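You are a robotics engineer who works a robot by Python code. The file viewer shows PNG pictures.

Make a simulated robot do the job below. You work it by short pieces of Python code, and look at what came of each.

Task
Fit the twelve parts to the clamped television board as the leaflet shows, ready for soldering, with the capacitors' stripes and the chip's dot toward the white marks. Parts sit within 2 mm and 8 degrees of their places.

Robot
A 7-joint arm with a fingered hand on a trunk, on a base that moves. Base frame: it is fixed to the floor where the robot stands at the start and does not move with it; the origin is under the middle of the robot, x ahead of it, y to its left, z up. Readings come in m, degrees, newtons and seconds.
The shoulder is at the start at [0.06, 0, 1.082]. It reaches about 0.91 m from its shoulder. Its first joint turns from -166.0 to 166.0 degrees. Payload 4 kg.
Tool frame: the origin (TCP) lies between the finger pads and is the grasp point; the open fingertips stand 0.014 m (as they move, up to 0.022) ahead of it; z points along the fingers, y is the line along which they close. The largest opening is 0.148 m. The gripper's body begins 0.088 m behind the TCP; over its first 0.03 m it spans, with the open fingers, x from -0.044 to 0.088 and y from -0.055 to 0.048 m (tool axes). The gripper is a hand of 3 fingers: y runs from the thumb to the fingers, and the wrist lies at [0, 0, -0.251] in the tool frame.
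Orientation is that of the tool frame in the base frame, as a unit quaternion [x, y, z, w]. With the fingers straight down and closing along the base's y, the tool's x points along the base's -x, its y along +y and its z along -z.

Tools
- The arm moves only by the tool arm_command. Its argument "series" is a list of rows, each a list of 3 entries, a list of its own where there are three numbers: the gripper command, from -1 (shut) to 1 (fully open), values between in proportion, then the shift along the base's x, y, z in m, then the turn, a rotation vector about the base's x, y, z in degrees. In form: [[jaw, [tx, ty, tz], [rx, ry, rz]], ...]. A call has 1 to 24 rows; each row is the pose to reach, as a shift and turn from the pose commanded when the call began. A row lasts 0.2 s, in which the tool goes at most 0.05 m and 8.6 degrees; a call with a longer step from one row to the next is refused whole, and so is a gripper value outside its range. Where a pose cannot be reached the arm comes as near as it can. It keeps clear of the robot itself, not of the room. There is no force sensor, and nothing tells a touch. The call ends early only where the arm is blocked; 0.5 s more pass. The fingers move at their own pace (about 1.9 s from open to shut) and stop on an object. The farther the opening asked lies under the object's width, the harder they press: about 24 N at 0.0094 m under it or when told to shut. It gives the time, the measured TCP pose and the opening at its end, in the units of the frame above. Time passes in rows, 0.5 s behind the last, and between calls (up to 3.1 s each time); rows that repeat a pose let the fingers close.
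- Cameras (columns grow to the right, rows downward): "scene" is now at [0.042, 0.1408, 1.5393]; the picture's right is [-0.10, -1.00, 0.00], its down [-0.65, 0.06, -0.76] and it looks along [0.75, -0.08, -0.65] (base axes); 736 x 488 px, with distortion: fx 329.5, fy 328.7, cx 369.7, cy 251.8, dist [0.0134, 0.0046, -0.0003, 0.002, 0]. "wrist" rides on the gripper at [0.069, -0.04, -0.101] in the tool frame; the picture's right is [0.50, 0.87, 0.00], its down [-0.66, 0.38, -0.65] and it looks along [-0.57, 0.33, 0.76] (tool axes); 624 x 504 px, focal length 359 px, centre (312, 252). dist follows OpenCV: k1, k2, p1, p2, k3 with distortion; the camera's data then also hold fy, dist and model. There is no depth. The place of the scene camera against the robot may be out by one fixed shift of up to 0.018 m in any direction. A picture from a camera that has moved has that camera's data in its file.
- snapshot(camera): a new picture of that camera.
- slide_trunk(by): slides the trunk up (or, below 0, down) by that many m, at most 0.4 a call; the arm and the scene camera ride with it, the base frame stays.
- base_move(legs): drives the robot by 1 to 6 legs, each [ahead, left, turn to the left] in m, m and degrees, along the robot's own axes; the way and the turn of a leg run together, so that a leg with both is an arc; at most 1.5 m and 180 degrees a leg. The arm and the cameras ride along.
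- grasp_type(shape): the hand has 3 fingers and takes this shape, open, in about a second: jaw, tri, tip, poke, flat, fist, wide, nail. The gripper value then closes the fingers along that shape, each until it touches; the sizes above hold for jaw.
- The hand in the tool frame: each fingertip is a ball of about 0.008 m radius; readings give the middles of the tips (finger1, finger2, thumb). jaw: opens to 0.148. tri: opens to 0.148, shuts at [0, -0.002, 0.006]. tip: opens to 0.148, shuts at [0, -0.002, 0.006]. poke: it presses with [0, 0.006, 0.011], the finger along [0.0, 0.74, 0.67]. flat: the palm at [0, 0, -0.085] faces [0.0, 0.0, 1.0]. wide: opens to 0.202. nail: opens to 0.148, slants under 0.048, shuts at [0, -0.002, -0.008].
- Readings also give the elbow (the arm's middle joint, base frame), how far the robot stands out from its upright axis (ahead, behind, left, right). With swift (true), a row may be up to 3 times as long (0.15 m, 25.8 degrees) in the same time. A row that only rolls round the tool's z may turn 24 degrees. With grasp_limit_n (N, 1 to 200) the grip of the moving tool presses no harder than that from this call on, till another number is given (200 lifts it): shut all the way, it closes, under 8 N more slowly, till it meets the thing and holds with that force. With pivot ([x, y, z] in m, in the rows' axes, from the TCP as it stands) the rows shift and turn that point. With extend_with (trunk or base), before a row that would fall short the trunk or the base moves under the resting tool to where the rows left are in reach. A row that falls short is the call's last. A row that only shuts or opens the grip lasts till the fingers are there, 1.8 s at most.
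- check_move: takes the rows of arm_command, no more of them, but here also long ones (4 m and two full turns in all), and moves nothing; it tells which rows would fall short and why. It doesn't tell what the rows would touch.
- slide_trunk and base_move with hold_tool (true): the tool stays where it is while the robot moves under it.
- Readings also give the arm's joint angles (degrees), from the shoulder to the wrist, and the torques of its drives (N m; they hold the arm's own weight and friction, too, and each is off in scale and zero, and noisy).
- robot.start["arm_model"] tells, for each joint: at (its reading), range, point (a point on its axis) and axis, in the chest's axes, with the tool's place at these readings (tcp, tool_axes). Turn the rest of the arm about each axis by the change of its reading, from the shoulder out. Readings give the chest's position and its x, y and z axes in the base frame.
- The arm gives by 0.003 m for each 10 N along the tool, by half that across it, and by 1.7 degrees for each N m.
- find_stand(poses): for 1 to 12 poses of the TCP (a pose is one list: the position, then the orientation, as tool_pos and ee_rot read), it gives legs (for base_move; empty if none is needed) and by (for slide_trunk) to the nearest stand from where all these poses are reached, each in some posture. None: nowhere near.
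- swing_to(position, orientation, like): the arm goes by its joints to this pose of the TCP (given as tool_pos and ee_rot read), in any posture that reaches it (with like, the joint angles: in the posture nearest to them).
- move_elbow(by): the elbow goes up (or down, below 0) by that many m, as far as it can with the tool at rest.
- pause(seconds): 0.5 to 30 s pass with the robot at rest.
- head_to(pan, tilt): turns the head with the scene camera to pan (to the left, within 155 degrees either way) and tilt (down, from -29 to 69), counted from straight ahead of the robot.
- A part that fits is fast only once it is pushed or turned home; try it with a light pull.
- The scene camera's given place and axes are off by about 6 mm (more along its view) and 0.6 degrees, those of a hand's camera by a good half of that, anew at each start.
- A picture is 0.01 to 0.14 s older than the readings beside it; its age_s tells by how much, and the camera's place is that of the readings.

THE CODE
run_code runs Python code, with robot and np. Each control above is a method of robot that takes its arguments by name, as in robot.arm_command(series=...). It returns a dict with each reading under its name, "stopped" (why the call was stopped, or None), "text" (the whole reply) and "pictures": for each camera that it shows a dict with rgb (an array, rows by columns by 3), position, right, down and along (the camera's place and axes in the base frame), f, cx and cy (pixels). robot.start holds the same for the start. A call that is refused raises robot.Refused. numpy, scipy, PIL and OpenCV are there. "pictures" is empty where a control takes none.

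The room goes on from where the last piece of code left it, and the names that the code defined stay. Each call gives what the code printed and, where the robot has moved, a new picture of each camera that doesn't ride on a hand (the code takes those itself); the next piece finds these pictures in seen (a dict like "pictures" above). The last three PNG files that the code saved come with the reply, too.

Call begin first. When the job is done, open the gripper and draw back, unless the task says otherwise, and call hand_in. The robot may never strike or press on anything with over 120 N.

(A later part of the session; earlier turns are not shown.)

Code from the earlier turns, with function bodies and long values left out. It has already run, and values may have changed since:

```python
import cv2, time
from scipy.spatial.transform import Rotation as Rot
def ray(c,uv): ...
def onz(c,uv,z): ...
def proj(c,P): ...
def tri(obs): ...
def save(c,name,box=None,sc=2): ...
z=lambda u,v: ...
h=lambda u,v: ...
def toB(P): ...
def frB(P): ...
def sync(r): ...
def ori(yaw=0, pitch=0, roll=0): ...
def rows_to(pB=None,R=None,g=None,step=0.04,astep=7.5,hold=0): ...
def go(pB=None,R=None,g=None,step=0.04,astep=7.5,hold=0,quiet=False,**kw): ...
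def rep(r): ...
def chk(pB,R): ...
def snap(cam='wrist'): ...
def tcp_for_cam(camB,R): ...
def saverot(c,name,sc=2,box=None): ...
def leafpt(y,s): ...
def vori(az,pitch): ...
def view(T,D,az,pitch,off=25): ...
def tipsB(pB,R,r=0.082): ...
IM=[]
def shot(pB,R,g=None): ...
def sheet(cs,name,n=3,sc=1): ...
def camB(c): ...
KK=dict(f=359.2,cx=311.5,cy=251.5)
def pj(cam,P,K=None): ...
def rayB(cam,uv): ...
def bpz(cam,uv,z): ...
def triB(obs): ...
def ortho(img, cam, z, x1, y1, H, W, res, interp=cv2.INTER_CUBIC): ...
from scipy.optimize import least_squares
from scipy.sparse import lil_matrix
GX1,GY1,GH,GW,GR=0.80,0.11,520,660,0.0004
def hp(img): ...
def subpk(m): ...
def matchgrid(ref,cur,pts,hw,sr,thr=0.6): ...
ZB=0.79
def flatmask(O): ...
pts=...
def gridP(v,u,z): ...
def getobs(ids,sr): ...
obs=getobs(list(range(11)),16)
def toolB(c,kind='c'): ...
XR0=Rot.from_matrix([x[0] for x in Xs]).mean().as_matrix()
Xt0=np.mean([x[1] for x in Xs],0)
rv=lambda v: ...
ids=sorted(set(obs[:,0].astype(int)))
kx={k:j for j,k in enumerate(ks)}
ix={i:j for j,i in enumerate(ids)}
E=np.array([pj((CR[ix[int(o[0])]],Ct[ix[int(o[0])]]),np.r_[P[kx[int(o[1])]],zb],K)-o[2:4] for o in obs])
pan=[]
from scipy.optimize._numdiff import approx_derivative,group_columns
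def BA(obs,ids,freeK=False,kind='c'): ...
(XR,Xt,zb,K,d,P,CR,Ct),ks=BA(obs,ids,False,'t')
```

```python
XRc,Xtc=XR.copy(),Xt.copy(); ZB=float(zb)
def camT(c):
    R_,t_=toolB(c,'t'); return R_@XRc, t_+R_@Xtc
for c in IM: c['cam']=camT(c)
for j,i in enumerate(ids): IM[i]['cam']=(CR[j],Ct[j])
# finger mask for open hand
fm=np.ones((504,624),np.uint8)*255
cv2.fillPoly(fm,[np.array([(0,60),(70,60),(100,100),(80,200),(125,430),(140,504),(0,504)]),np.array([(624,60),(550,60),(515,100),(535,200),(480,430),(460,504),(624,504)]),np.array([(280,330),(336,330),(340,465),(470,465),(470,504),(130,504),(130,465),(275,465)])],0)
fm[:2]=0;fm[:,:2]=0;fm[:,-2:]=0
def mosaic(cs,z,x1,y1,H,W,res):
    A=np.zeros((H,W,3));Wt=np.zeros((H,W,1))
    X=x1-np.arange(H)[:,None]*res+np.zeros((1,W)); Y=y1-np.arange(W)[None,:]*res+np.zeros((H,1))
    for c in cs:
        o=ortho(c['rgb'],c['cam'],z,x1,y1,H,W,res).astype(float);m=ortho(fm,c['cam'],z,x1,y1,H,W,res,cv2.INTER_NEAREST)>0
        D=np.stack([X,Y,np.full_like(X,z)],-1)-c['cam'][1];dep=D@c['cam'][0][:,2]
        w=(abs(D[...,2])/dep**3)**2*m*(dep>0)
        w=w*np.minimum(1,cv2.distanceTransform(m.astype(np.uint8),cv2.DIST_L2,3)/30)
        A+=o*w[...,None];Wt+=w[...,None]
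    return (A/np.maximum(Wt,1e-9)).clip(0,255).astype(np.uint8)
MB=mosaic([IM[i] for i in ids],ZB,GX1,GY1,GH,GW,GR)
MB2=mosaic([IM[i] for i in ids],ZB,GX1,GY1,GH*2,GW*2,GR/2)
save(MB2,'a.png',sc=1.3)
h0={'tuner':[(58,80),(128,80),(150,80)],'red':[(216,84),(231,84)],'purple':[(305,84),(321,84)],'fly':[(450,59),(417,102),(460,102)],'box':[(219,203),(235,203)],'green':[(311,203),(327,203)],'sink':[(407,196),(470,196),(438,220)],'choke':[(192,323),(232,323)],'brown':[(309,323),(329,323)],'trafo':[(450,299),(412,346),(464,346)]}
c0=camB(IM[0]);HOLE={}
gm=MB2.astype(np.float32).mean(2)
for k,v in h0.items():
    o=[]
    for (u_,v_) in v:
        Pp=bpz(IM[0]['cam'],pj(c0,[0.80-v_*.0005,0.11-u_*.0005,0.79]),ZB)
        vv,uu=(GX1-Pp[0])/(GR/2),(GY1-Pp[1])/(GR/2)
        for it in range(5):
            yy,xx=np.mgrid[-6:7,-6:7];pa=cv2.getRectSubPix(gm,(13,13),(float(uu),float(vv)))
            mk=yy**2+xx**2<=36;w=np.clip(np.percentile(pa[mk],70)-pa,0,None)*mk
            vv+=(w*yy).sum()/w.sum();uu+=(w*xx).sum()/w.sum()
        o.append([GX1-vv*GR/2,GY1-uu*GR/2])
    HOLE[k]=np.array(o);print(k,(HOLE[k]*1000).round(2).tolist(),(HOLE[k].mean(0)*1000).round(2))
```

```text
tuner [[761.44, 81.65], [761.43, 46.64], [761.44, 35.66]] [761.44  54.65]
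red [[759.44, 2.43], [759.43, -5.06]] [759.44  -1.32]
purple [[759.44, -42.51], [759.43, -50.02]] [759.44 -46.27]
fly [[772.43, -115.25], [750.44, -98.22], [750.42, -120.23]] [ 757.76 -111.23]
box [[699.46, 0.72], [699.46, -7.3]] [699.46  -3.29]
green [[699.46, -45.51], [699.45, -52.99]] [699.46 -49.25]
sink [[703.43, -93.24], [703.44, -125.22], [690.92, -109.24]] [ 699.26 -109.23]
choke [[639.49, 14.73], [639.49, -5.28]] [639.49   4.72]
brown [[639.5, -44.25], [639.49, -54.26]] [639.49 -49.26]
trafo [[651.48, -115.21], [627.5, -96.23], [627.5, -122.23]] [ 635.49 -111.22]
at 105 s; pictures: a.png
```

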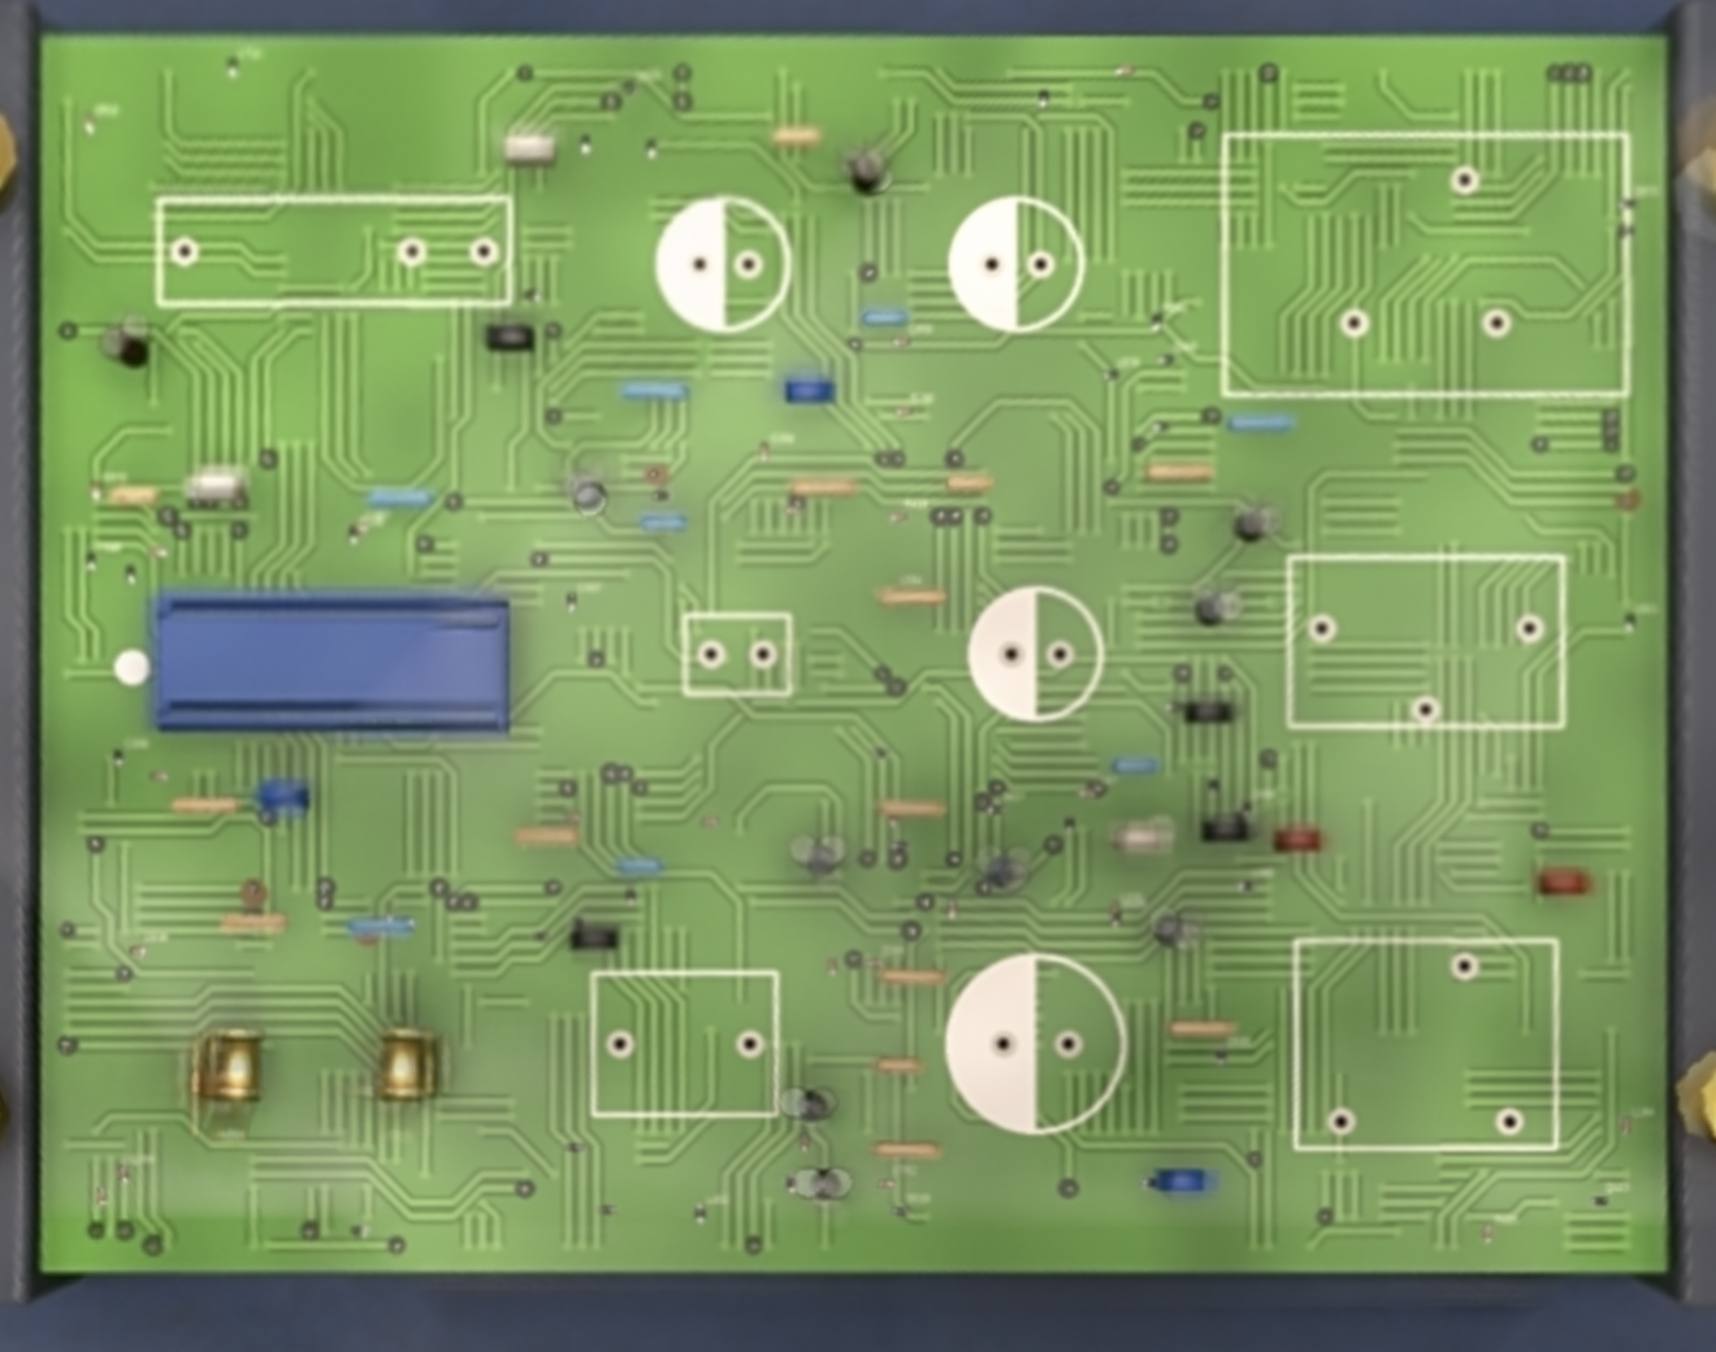

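```python
REF=hp(MB); badB=flatmask(MB)
ptsB=[(v,u) for v in range(34,480,10) for u in range(34,625,10) if badB[v-12:v+13,u-12:u+13].sum()==0]
ptsB=[q for q in ptsB if np.linalg.eigvalsh(np.cov(np.stack([x.ravel() for x in np.gradient(REF[q[0]-10:q[0]+11,q[1]-10:q[1]+11])])))[0]>1.2]
print(len(ptsB))
def solve_pose(cam0,Pw,uv,prior):
    def mk(x): return (rv(x[:3])@cam0[0],cam0[1]+x[3:])
    def f(x):
        cm=mk(x)
        pr=np.r_[Rot.from_matrix(cm[0]@prior[0].T).as_rotvec()/0.003,(cm[1]-prior[1])/0.001]
        return np.r_[((pj(cm,Pw)-uv)/0.3).ravel(),pr]
    s=least_squares(f,np.zeros(6),loss='cauchy',x_scale=0.001)
    e=np.linalg.norm(pj(mk(s.x),Pw)-uv,axis=1)
    return mk(s.x),e
def loc(c,verbose=True):
    cam0=camT(c);cam=cam0
    for sr in (10,3):
        m=matchgrid(REF,hp(ortho(c['rgb'],cam,ZB,GX1,GY1,GH,GW,GR)),ptsB,10,sr,0.72)
        if len(m)<10: print('loc failed',len(m)); c['cam']=cam0; c['ok']=False; return cam0
        Pp=np.array(ptsB)[m[:,0].astype(int)]
        H,inl=cv2.findHomography(Pp[:,::-1].astype(np.float32),m[:,[2,1]].astype(np.float32),cv2.RANSAC,1.0);inl=inl.ravel()>0
        uv=pj(cam,gridP(m[inl,1],m[inl,2],ZB));Pw=gridP(Pp[inl,0],Pp[inl,1],ZB)
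        cam,e=solve_pose(cam,Pw,uv,cam0)
    c['cam']=cam;c['ok']=True
    TRm=cam[0]@XRc.T;Tt=cam[1]-TRm@Xtc;c['tool']=(TRm,Tt)
    if verbose: print('loc n',inl.sum(),'med',np.median(e).round(2),'tool',(Tt*1000).round(2),'vs read',((Tt-toolB(c,'t')[1])*1000).round(2),'vs cmd',((Tt-toolB(c)[1])*1000).round(2),np.degrees(Rot.from_matrix(TRm@toolB(c)[0].T).as_rotvec()).round(2))
    return cam
for i in (0,3,7): loc(IM[i])
loc(IM[21]);loc(IM[15])
a=[ortho(IM[i]['rgb'],IM[i]['cam'],0.777,0.86,-0.19,560,620,0.00055) for i in (11,12,13,14,15,16,17,18,20)]
sheet(a,'a.png')
```

```text
1648
loc n 1549 med 0.07 tool [698.68 -38.13 936.6 ] vs read [-0.63  0.22 -0.1 ] vs cmd [ 1.81  1.72 -0.18] [-0.07  0.09  0.22]
loc n 1174 med 0.07 tool [ 658.39 -122.16  903.04] vs read [ 0.44 -0.16  0.24] vs cmd [ 0.94  0.18 -1.14] [-0.16 -0.22  0.14]
loc n 822 med 0.05 tool [681.01 -73.7  896.17] vs read [-0.16  0.65 -0.43] vs cmd [ 0.87 -0.44  0.65] [-0.13  0.01 -0.09]
loc n 331 med 0.1 tool [ 684.4  -290.67  961.8 ] vs read [-0.8   1.53 -0.2 ] vs cmd [0.62 3.47 0.9 ] [ 0.09 -0.25  0.2 ]
loc n 39 med 0.08 tool [ 681.11 -205.98  961.36] vs read [-1.22 -0.02  0.16] vs cmd [-2.94 -0.22  0.47] [ 0.14 -0.    0.01]
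at 105 s; pictures: a.png
```

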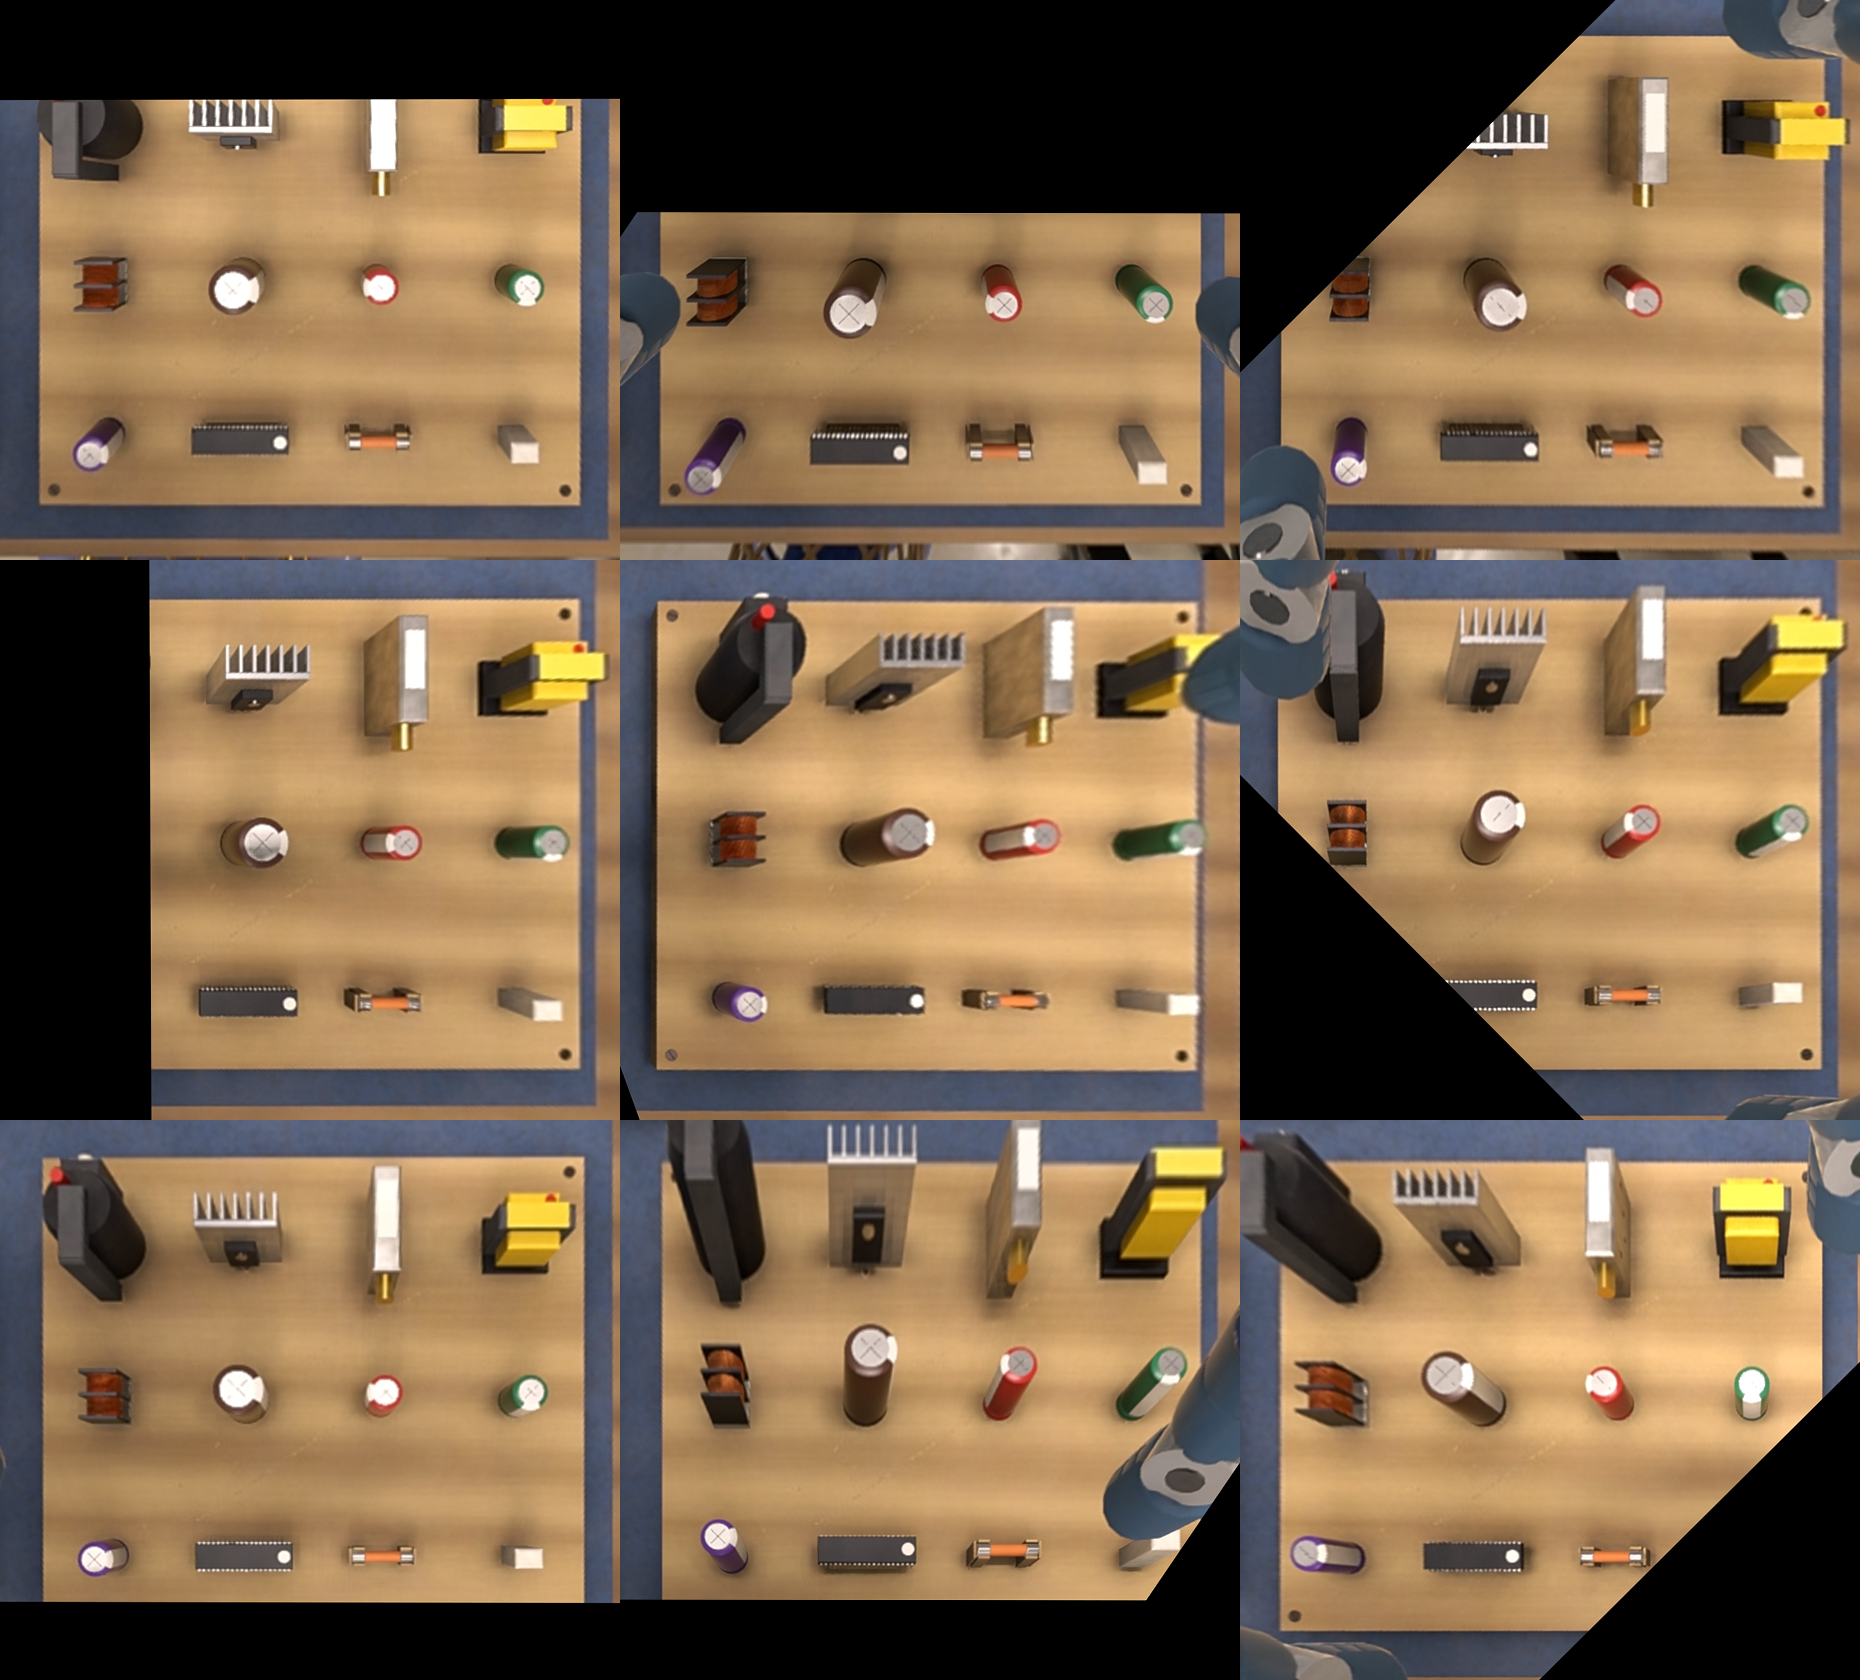

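```python
def blob(c,P0,rad=0.006,sign=-1,res=0.00025):
    n=int(rad/res); Pp=np.array(P0,float)
    for it in range(4):
        uv=pj(c['cam'],Pp)
        if not(8<uv[0]<616 and 8<uv[1]<496) or fm[int(uv[1]),int(uv[0])]==0: return None
        o=ortho(c['rgb'],c['cam'],Pp[2],Pp[0]+n*res,Pp[1]+n*res,2*n+1,2*n+1,res).astype(float)
        g=o[...,0]*sign if sign<0 else o[...,2]
        yy,xx=np.mgrid[-n:n+1,-n:n+1];mk=yy**2+xx**2<=n*n
        lo,hi=np.percentile(g[mk],25),np.percentile(g[mk],92)
        w=np.clip((g-lo)/(hi-lo+1e-6)*4-1.2,0,1)*mk
        Pp[0]-=(w*yy).sum()/w.sum()*res;Pp[1]-=(w*xx).sum()/w.sum()*res
    return pj(c['cam'],Pp),hi-lo,w.sum()*res*res*1e6
SC=[[0.86-491*.00055,-0.19-54*.00055],[0.86-491*.00055,-0.19-566*.00055],[0.86-54*.00055,-0.19-52*.00055],[0.86-54*.00055,-0.19-566*.00055]]
for s_ in SC:
    ob=[];ii=[]
    for i in range(len(IM)):
        b=blob(IM[i],[*s_,0.777])
        if b and b[1]>50 and 15<b[2]<45: ob.append((IM[i]['cam'],b[0]));ii.append(i)
    X,e=triB(ob);print(X,ii,e.tolist())
```

```text
[ 0.5879 -0.2186  0.7748] [6, 7, 8, 11, 12, 15, 20, 21] [[0.3, -0.4], [0.2, -0.2], [-0.0, -0.2], [0.4, 1.6], [0.4, 0.6], [0.7, 0.2], [-1.0, -0.1], [-0.3, 1.0]]
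[ 0.5877 -0.503   0.7745] [7, 11, 12, 13, 14, 15, 16] [[0.3, -0.2], [1.0, 1.2], [0.2, 0.3], [-0.9, -0.7], [0.4, -0.0], [0.8, 0.7], [-0.1, -0.8]]
[ 0.8313 -0.2192  0.7746] [0, 2, 5, 6, 7, 15] [[-0.0, -0.1], [-0.1, 0.0], [-0.0, 0.0], [-0.1, -0.1], [-0.0, -0.0], [0.2, 0.1]]
[ 0.8317 -0.5028  0.7748] [5, 7, 14, 15, 16, 17] [[0.1, 0.2], [0.4, 0.2], [0.2, 0.3], [0.9, 0.6], [-1.3, -0.8], [0.8, -0.9]]
at 105 s; pictures: none, as the robot has not moved
```

```python
order=(11,12,13,14,15,16,17,18,20)
def fromsheet(u,v):
    i=order[int(v//560)*3+int(u//620)];c=IM[i]
    return c['cam'],pj(c['cam'],[0.86-(v%560)*.00055,-0.19-(u%620)*.00055,0.777])
F={'brown':[(233,289),(849,312),(1501,306),(262,842),(910,830),(1499,812),(238,1389),(870,1348),(1446,1375)],
'red':[(381,286),(1004,304),(1646,301),(406,843),(1045,834),(1644,821),(384,1391),(1020,1363),(1604,1383)],
'green':[(527,287),(1155,304),(1794,301),(553,843),(1191,835),(1793,821),(531,1391),(1171,1363),(1752,1383)],
'purple':[(91,455),(702,479),(1349,469),(749,1005),(95,1559),(718,1535),(1307,1554)],
'dot':[(280,442),(900,452),(1531,449),(290,1003),(917,1001),(1529,995),(284,1556),(908,1548),(1512,1556)],
'box':[(524,453),(1152,472),(1788,466),(547,1010),(1183,1004),(1787,993),(528,1558)],
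'fuse':[(378,442),(1000,451),(1629,449),(389,1003),(1015,1001),(1629,995),(382,1556),(1004,1549),(1612,1556)],
'flyred':[(767,611),(56,1174)],'trred':[(547,100),(1820,111),(579,648),(551,1198),(1769,1183)],
'tunerTopNear':[(383,171),(1655,183),(414,720),(1062,708),(1652,642),(386,1253),(1599,1252)],
'tunerTopFar':[(1655,78),(414,616),(1062,607),(1652,586),(386,1166),(1599,1149)],
'sinkTopNearL':[(189,132),(226,676),(883,666),(1461,642),(194,1226),(828,1163),(1395,1200)],
'sinkTopNearR':[(272,132),(1548,149),(310,676),(966,666),(1546,642),(278,1226),(916,1163),(1479,1200)],
'trTop':[(1812,131),(570,667),(1808,634),(539,1217),(1189,1164),(1752,1200)],
}
TP={}
for k,v in F.items():
    X,e=triB([fromsheet(*w) for w in v]);TP[k]=X;print(k,(X*1000).round(1),np.abs(e).max())
```

```text
brown [ 705.5 -324.2  810.1] 1.5
red [ 705.2 -398.2  802.3] 1.9
green [ 705.  -472.2  802.1] 1.6
purple [ 620.1 -250.5  802. ] 2.2
dot [ 620.1 -345.7  787.4] 1.9
box [ 620.  -472.1  798.9] 1.7
fuse [ 620.  -398.   786.9] 1.6
flyred [ 799.6 -244.9  831. ] 0.8
trred [ 799.9 -479.9  808.5] 1.7
tunerTopNear [ 766.6 -395.4  816.8] 13.5
tunerTopFar [ 814.9 -398.2  810.4] 2.7
sinkTopNearL [ 782.3 -304.7  818.1] 1.9
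sinkTopNearR [ 782.3 -344.5  818. ] 1.9
trTop [ 789.8 -472.7  811.7] 2.6
at 105 s; pictures: none, as the robot has not moved
```

```python
def shot(pB,R,g=None,zmin=0.81):
    t=tipsB(pB,R); assert t[:,2].min()>zmin,t
    r=go(pB,R,g,hold=2)
    c=snap();c['cam']=camT(c);IM.append(c);return c
def crop(c,P,half=0.03,size=600,rot=True):
    uv=pj(c['cam'],P);dep=(np.array(P)-c['cam'][1])@c['cam'][0][:,2];hpx=half*KK['f']/dep
    sc=size/(2*hpx);s=-1 if rot else 1
    M=np.array([[s*sc,0,size/2-s*sc*uv[0]],[0,s*sc,size/2-s*sc*uv[1]]])
    return cv2.warpAffine(c['rgb'],M,(size,size),flags=cv2.INTER_CUBIC),M
go([0.62,-0.36,0.95],vori(0,10))
out=[]
for T,D,az,pi in [([0.62,-0.39,0.785],.17,0,30),([0.62,-0.33,0.785],.18,-40,25),([0.62,-0.40,0.785],.18,40,25)]:
    pB,R=view(T,D,az,pi);print(tipsB(pB,R))
    c=shot(pB,R)
    out+=[crop(c,[0.62,-0.398,0.783],0.025)[0],crop(c,[0.62,-0.324,0.783],0.035)[0]]
sheet(out[0::2]+out[1::2],'a.png')
```

```text
t 107.2 pB [ 0.6216 -0.3585  0.9498] err mm [ 1.6  1.5 -0.2] deg [-0.09 -0.16 -0.02] gap 0.1464 q [9.2, 13.7, -21.6, 122.6, 16.8, 36.8, -102.5]
[[ 0.5678 -0.3188  0.8092]
 [ 0.6743 -0.3899  0.8707]
 [ 0.5678 -0.4609  0.8092]]
Traceback (most recent call last):
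  File "code27", line 15, in <module>
    c=shot(pB,R)
  File "code27", line 3, in shot
    t=tipsB(pB,R); assert t[:,2].min()>zmin,t
                          ^^^^^^^^^^^^^^^^^
AssertionError: [[ 0.5678 -0.3188  0.8092]
 [ 0.6743 -0.3899  0.8707]
 [ 0.5678 -0.4609  0.8092]]
at 107 s; pictures: scene
```

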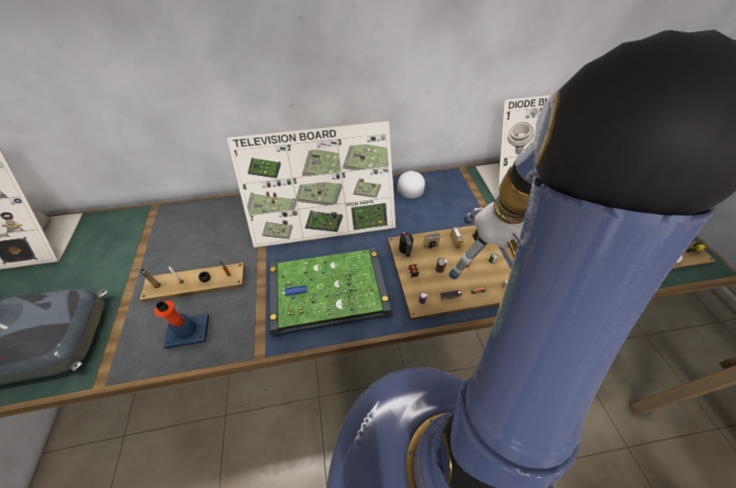

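```python
out=[]
for T,D,az,pi in [([0.62,-0.39,0.785],.18,0,30),([0.62,-0.35,0.785],.185,-40,22),([0.62,-0.39,0.785],.185,40,22)]:
    pB,R=view(T,D,az,pi);print(tipsB(pB,R))
    c=shot(pB,R)
    out+=[crop(c,[0.62,-0.398,0.783],0.025)[0],crop(c,[0.62,-0.324,0.783],0.035)[0]]
sheet(out[0::2]+out[1::2],'a.png')
```

```text
[[ 0.5596 -0.3188  0.815 ]
 [ 0.6661 -0.3899  0.8765]
 [ 0.5596 -0.4609  0.815 ]]
t 108.8 pB [ 0.5933 -0.3892  0.8418] err mm [1.2 0.7 1.1] deg [-0.2  -0.07  0.21] gap 0.1464 q [95.2, 44.1, 56.6, 140.1, 55.3, -14.3, -170.6]
[[ 0.6203 -0.2574  0.8265]
 [ 0.662  -0.3851  0.8726]
 [ 0.529  -0.3662  0.8265]]
t 111.1 pB [ 0.6037 -0.335   0.8474] err mm [ 1.6 -0.2 -0. ] deg [ 0.2  -0.12 -0.07] gap 0.1464 q [73.7, 41.4, 62.3, 141.5, 77.3, -42.0, -128.7]
[[ 0.5289 -0.3736  0.8265]
 [ 0.6619 -0.3547  0.8726]
 [ 0.6201 -0.4824  0.8265]]
t 114.6 pB [ 0.604  -0.4033  0.8477] err mm [2.1 1.7 0.3] deg [-0.05  0.1  -0.06] gap 0.1464 q [61.4, 32.9, 18.5, 120.7, 25.6, 28.5, -168.3]
at 115 s; pictures: scene, a.png
```

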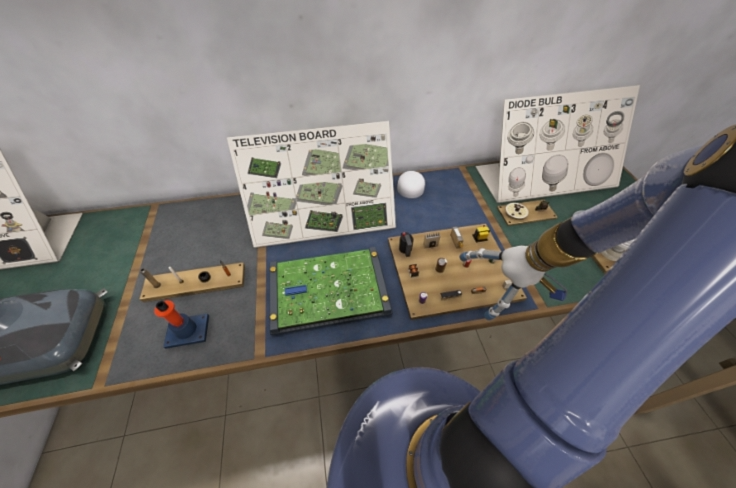

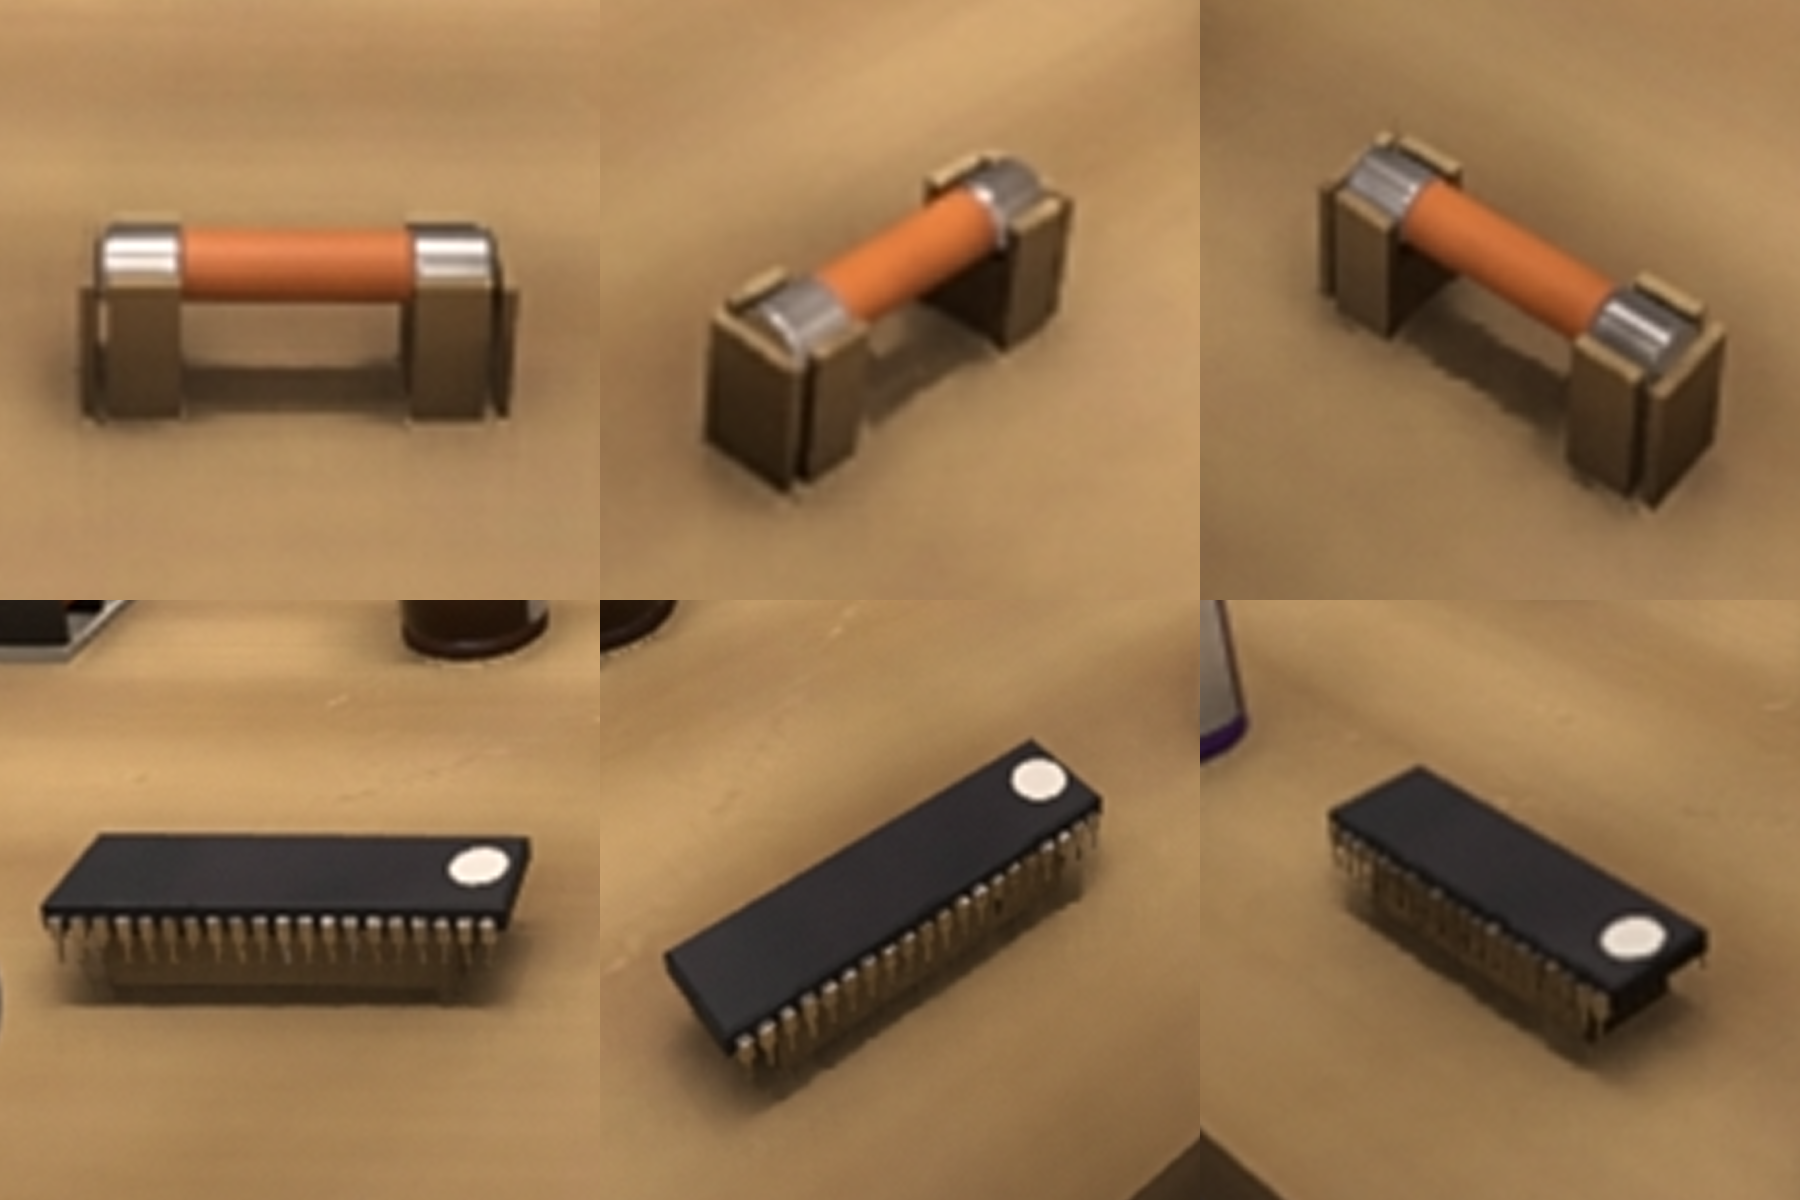

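```python
def unc(c,P,half,uv,size=600):
    M=crop(c,P,half,size)[1];uv=np.array(uv,float)%size
    return c['cam'],(uv-M[:,2])/M[0,0]
cs=IM[-3:];Pf=[0.62,-0.398,0.783];Pc=[0.62,-0.324,0.783]
def tt(cs,P,half,picks,name=''):
    X,e=triB([unc(c,P,half,w) for c,w in zip(cs,picks) if w is not None]);print(name,(X*1000).round(1),np.abs(e).max());return X
tt(cs,Pf,.025,[(181,287),(868,323),(1393,222)],'left post near inner top')
tt(cs,Pf,.025,[(412,287),(1015,230),(1571,345)],'right post near inner top')
tt(cs,Pf,.025,[(181,417),(858,440),(1390,338)],'left post near inner bottom')
tt(cs,Pf,.025,[(297,265),(908,255),(1512,256)],'fuse mid')
tt(cs,Pc,.035,[(99,834),(666,956),(1420,765)],'chip far left')
tt(cs,Pc,.035,[(530,838),(1031,739),(1707,933)],'chip far right')
tt(cs,Pc,.035,[(41,903),(730,1040),(1329,812)],'chip near left')
tt(cs,Pc,.035,[(513,908),(1103,795),(1607,994)],'chip near right')
go([0.62,-0.38,0.95],vori(0,5))
go([0.63,0.05,0.95],vori(0,5))
out=[]
for T,D,az,pi in [([0.645,0.062,0.797],.175,0,20),([0.66,0.062,0.797],.175,-50,15),([0.66,0.062,0.797],.17,-90,10),([0.67,0.062,0.797],.17,-90,-15)]:
    pB,R=view(T,D,az,pi);print(tipsB(pB,R).round(3).tolist())
    c=shot(pB,R,zmin=0.82);loc(c)
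    out+=[crop(c,[0.637,0.062,0.797],0.025,480)[0],crop(c,[0.698,0.058,0.795],0.035,480)[0]]
sheet(out[0::2]+out[1::2],'a.png',n=4)
```

```text
left post near inner top [ 616.4 -388.6  787.6] 1.4
right post near inner top [ 616.3 -407.3  787.4] 1.2
left post near inner bottom [ 616.1 -388.7  775.2] 1.5
fuse mid [ 620.3 -398.2  787.1] 1.6
chip far left [ 627.6 -298.3  786.9] 1.4
chip far right [ 627.9 -350.   786.5] 1.2
chip near left [ 613.9 -298.5  787.1] 1.8
chip near right [ 613.7 -350.4  787.1] 0.6
t 116.3 pB [ 0.6229 -0.3794  0.9494] err mm [ 2.9  0.6 -0.6] deg [-0.38 -0.01 -0.37] gap 0.1464 q [26.6, 16.6, -3.2, 116.5, 4.5, 42.5, -92.4]
t 119.0 pB [0.6298 0.0476 0.9501] err mm [-0.2 -2.4  0.1] deg [-0.5   0.04 -0.14] gap 0.1464 q [-23.3, 21.2, 12.7, 109.9, -10.9, 46.2, -17.3]
[[0.594, 0.133, 0.833], [0.71, 0.062, 0.876], [0.594, -0.009, 0.833]]
t 120.0 pB [0.6324 0.0605 0.8547] err mm [ 1.6 -1.6  1.6] deg [0.19 0.3  0.11] gap 0.1464 q [-46.5, 29.3, -7.1, 122.8, -36.4, 15.7, 15.0]
loc n 627 med 0.11 tool [632.46  61.71 854.05] vs read [ 0.07  1.21 -0.65] vs cmd [ 1.71 -0.43  0.94] [0.04 0.25 0.  ]
[[0.684, 0.144, 0.838], [0.706, 0.007, 0.87], [0.575, 0.053, 0.838]]
t 122.4 pB [0.654  0.0711 0.8542] err mm [-0.2  1.9  0.1] deg [0.15 0.24 0.24] gap 0.1464 q [-47.9, 38.3, -9.6, 103.1, -13.8, 39.8, 41.0]
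loc n 904 med 0.09 tool [654.76  70.13 854.37] vs read [ 0.8  -0.98  0.17] vs cmd [0.64 0.91 0.22] [0.18 0.18 0.17]
[[0.731, 0.103, 0.838], [0.66, -0.018, 0.859], [0.589, 0.103, 0.838]]
t 124.1 pB [0.6621 0.0642 0.8506] err mm [ 1.9  0.7 -0. ] deg [ 0.13  0.22 -0.22] gap 0.1464 q [-45.5, 42.5, -13.7, 95.4, 1.7, 48.9, 64.1]
loc n 949 med 0.11 tool [661.4   62.88 850.24] vs read [-0.67 -1.29 -0.36] vs cmd [ 1.26 -0.55 -0.4 ] [ 0.12  0.28 -0.16]
[[0.741, 0.082, 0.851], [0.67, -0.037, 0.819], [0.599, 0.082, 0.851]]
Traceback (most recent call last):
  File "code29", line 21, in <module>
    c=shot(pB,R,zmin=0.82);loc(c)
  File "code27", line 3, in shot
    t=tipsB(pB,R); assert t[:,2].min()>zmin,t
                          ^^^^^^^^^^^^^^^^^
AssertionError: [[ 0.7412  0.0818  0.851 ]
 [ 0.6701 -0.037   0.8192]
 [ 0.5991  0.0818  0.851 ]]
at 124 s; pictures: scene
```

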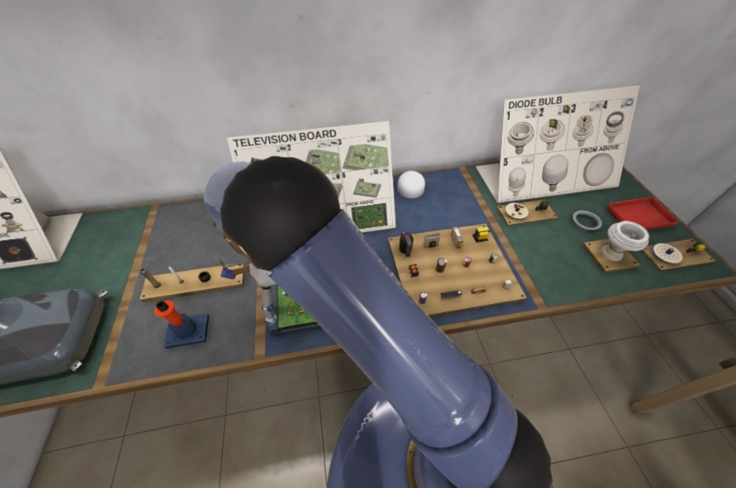

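```python
pB,R=view([0.67,0.062,0.797],.18,-90,-15)
c=shot(pB,R,zmin=0.82);loc(c)
out+=[crop(c,[0.637,0.062,0.797],0.025,480)[0],crop(c,[0.698,0.058,0.795],0.035,480)[0]]
cs=IM[-4:]
sheet([crop(c,[0.637,0.062,0.797],0.025,600)[0] for c in cs],'a.png',n=2,sc=1)
sheet([crop(c,[0.698,0.058,0.795],0.035,600)[0] for c in cs],'b.png',n=2,sc=1)
```

```text
t 125.4 pB [0.671  0.0433 0.8565] err mm [0.9 0.9 0.4] deg [ 0.07  0.08 -0.12] gap 0.1464 q [-17.6, 34.9, 4.8, 108.7, 21.3, 32.6, 34.1]
loc n 1363 med 0.09 tool [671.18  43.39 856.78] vs read [0.19 0.14 0.28] vs cmd [1.04 1.03 0.72] [ 0.09 -0.04 -0.08]
at 125 s; pictures: scene, a.png, b.png
```

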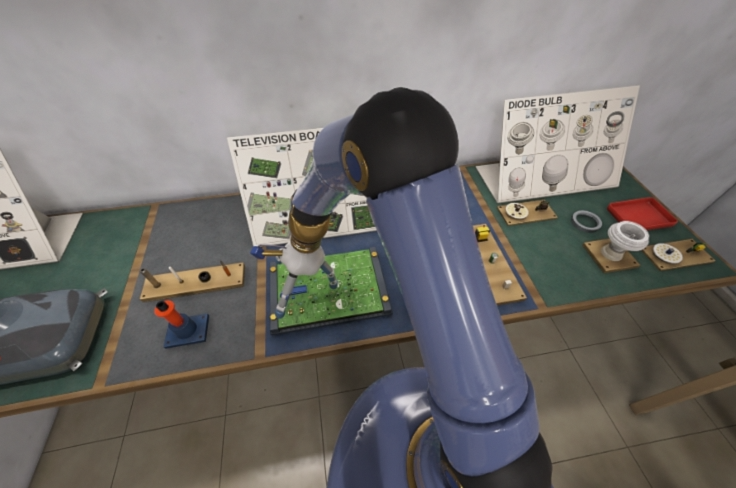

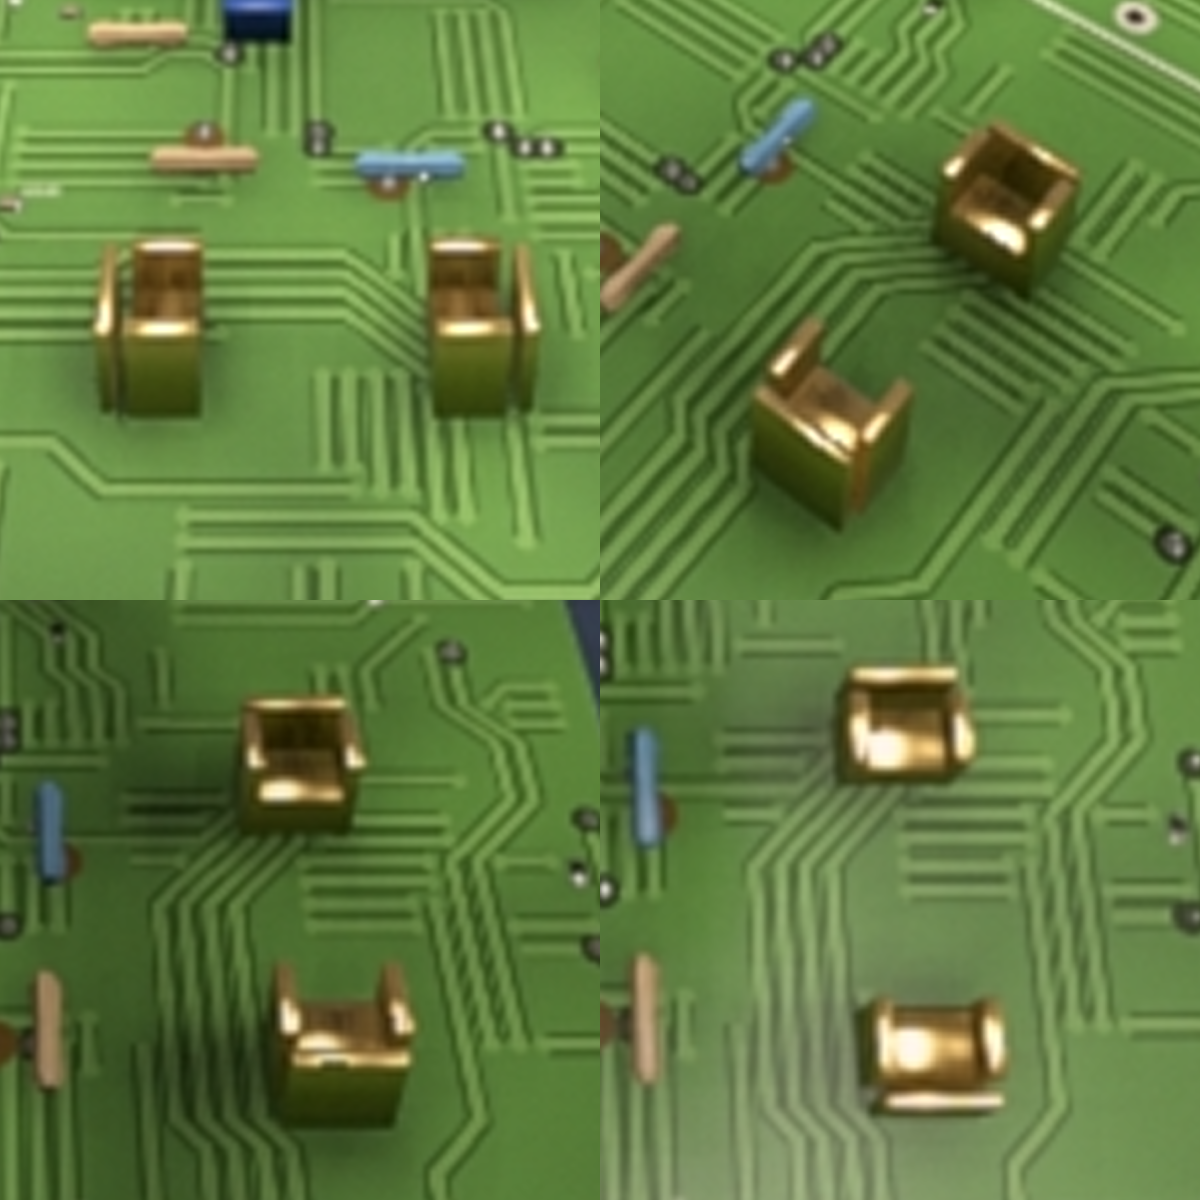

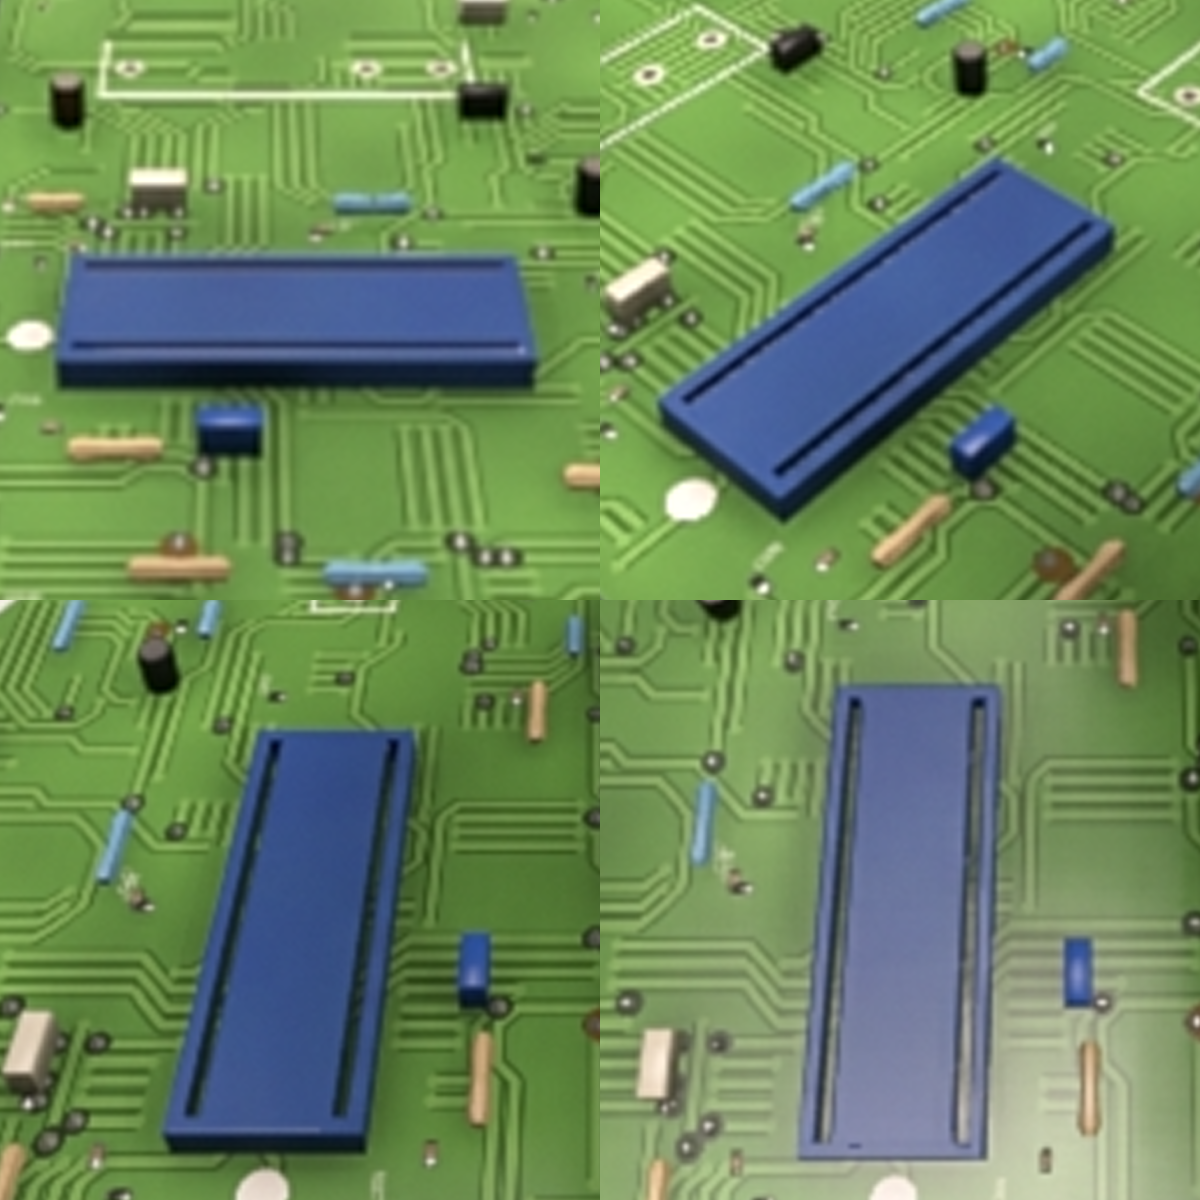

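```python
Pk=[0.637,0.062,0.797];Ps=[0.698,0.058,0.795]
tt(cs,Pk,.025,[(201,327),(908,382),(396,963),(998,1000)],'L clip near inner top')
tt(cs,Pk,.025,[(201,244),(820,320),(283,963),(884,1000)],'L clip far inner top')
tt(cs,Pk,.025,[(430,327),(1037,213),(357,763),(968,757)],'R clip near inner top')
tt(cs,Pk,.025,[(430,244),(950,166),(255,763),(858,757)],'R clip far inner top')
tt(cs,Pk,.025,[(105,290),(808,418),(353,1058),(942,1101)],'L end top mid')
tt(cs,Pk,.025,[(527,290),(1037,147),(296,704),(903,676)],'R end top mid')
tt(cs,Pk,.025,[None,(985,205),(302,775),(903,740)],'R floor mid')
tt(cs,Ps,.035,[(85,264),(685,402),(191,1114),(819,1141)],'slot far L')
tt(cs,Ps,.035,[(504,264),(1000,171),(274,741),(856,698)],'slot far R')
tt(cs,Ps,.035,[(73,344),(778,475),(340,1116),(962,1143)],'slot near L')
tt(cs,Ps,.035,[(519,344),(1092,222),(394,741),(979,698)],'slot near R')
tt(cs,Ps,.035,[(56,357),(781,498),(366,1134),(988,1160)],'socket near L')
tt(cs,Ps,.035,[(514,255),(999,158),(259,730),(839,685)],'socket far R')
```

```text
L clip near inner top [630.9  70.2 800.9] 0.7
L clip far inner top [639.7  70.2 800.7] 0.4
R clip near inner top [631.1  51.2 801.4] 1.6
R clip far inner top [639.9  50.8 800.7] 0.6
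L end top mid [635.5  77.8 800.2] 1.1
R end top mid [635.4  43.5 800. ] 0.5
R floor mid [635.8  49.5 797.8] 1.5
slot far L [705.2  83.7 794.8] 0.4
slot far R [705.1  33.4 794.8] 0.4
slot near L [689.7  83.9 794.9] 0.4
slot near R [689.7  33.5 794.9] 0.4
socket near L [686.8  85.7 795.2] 0.6
socket far R [707.3  31.7 794.7] 0.6
at 125 s; pictures: none, as the robot has not moved
```

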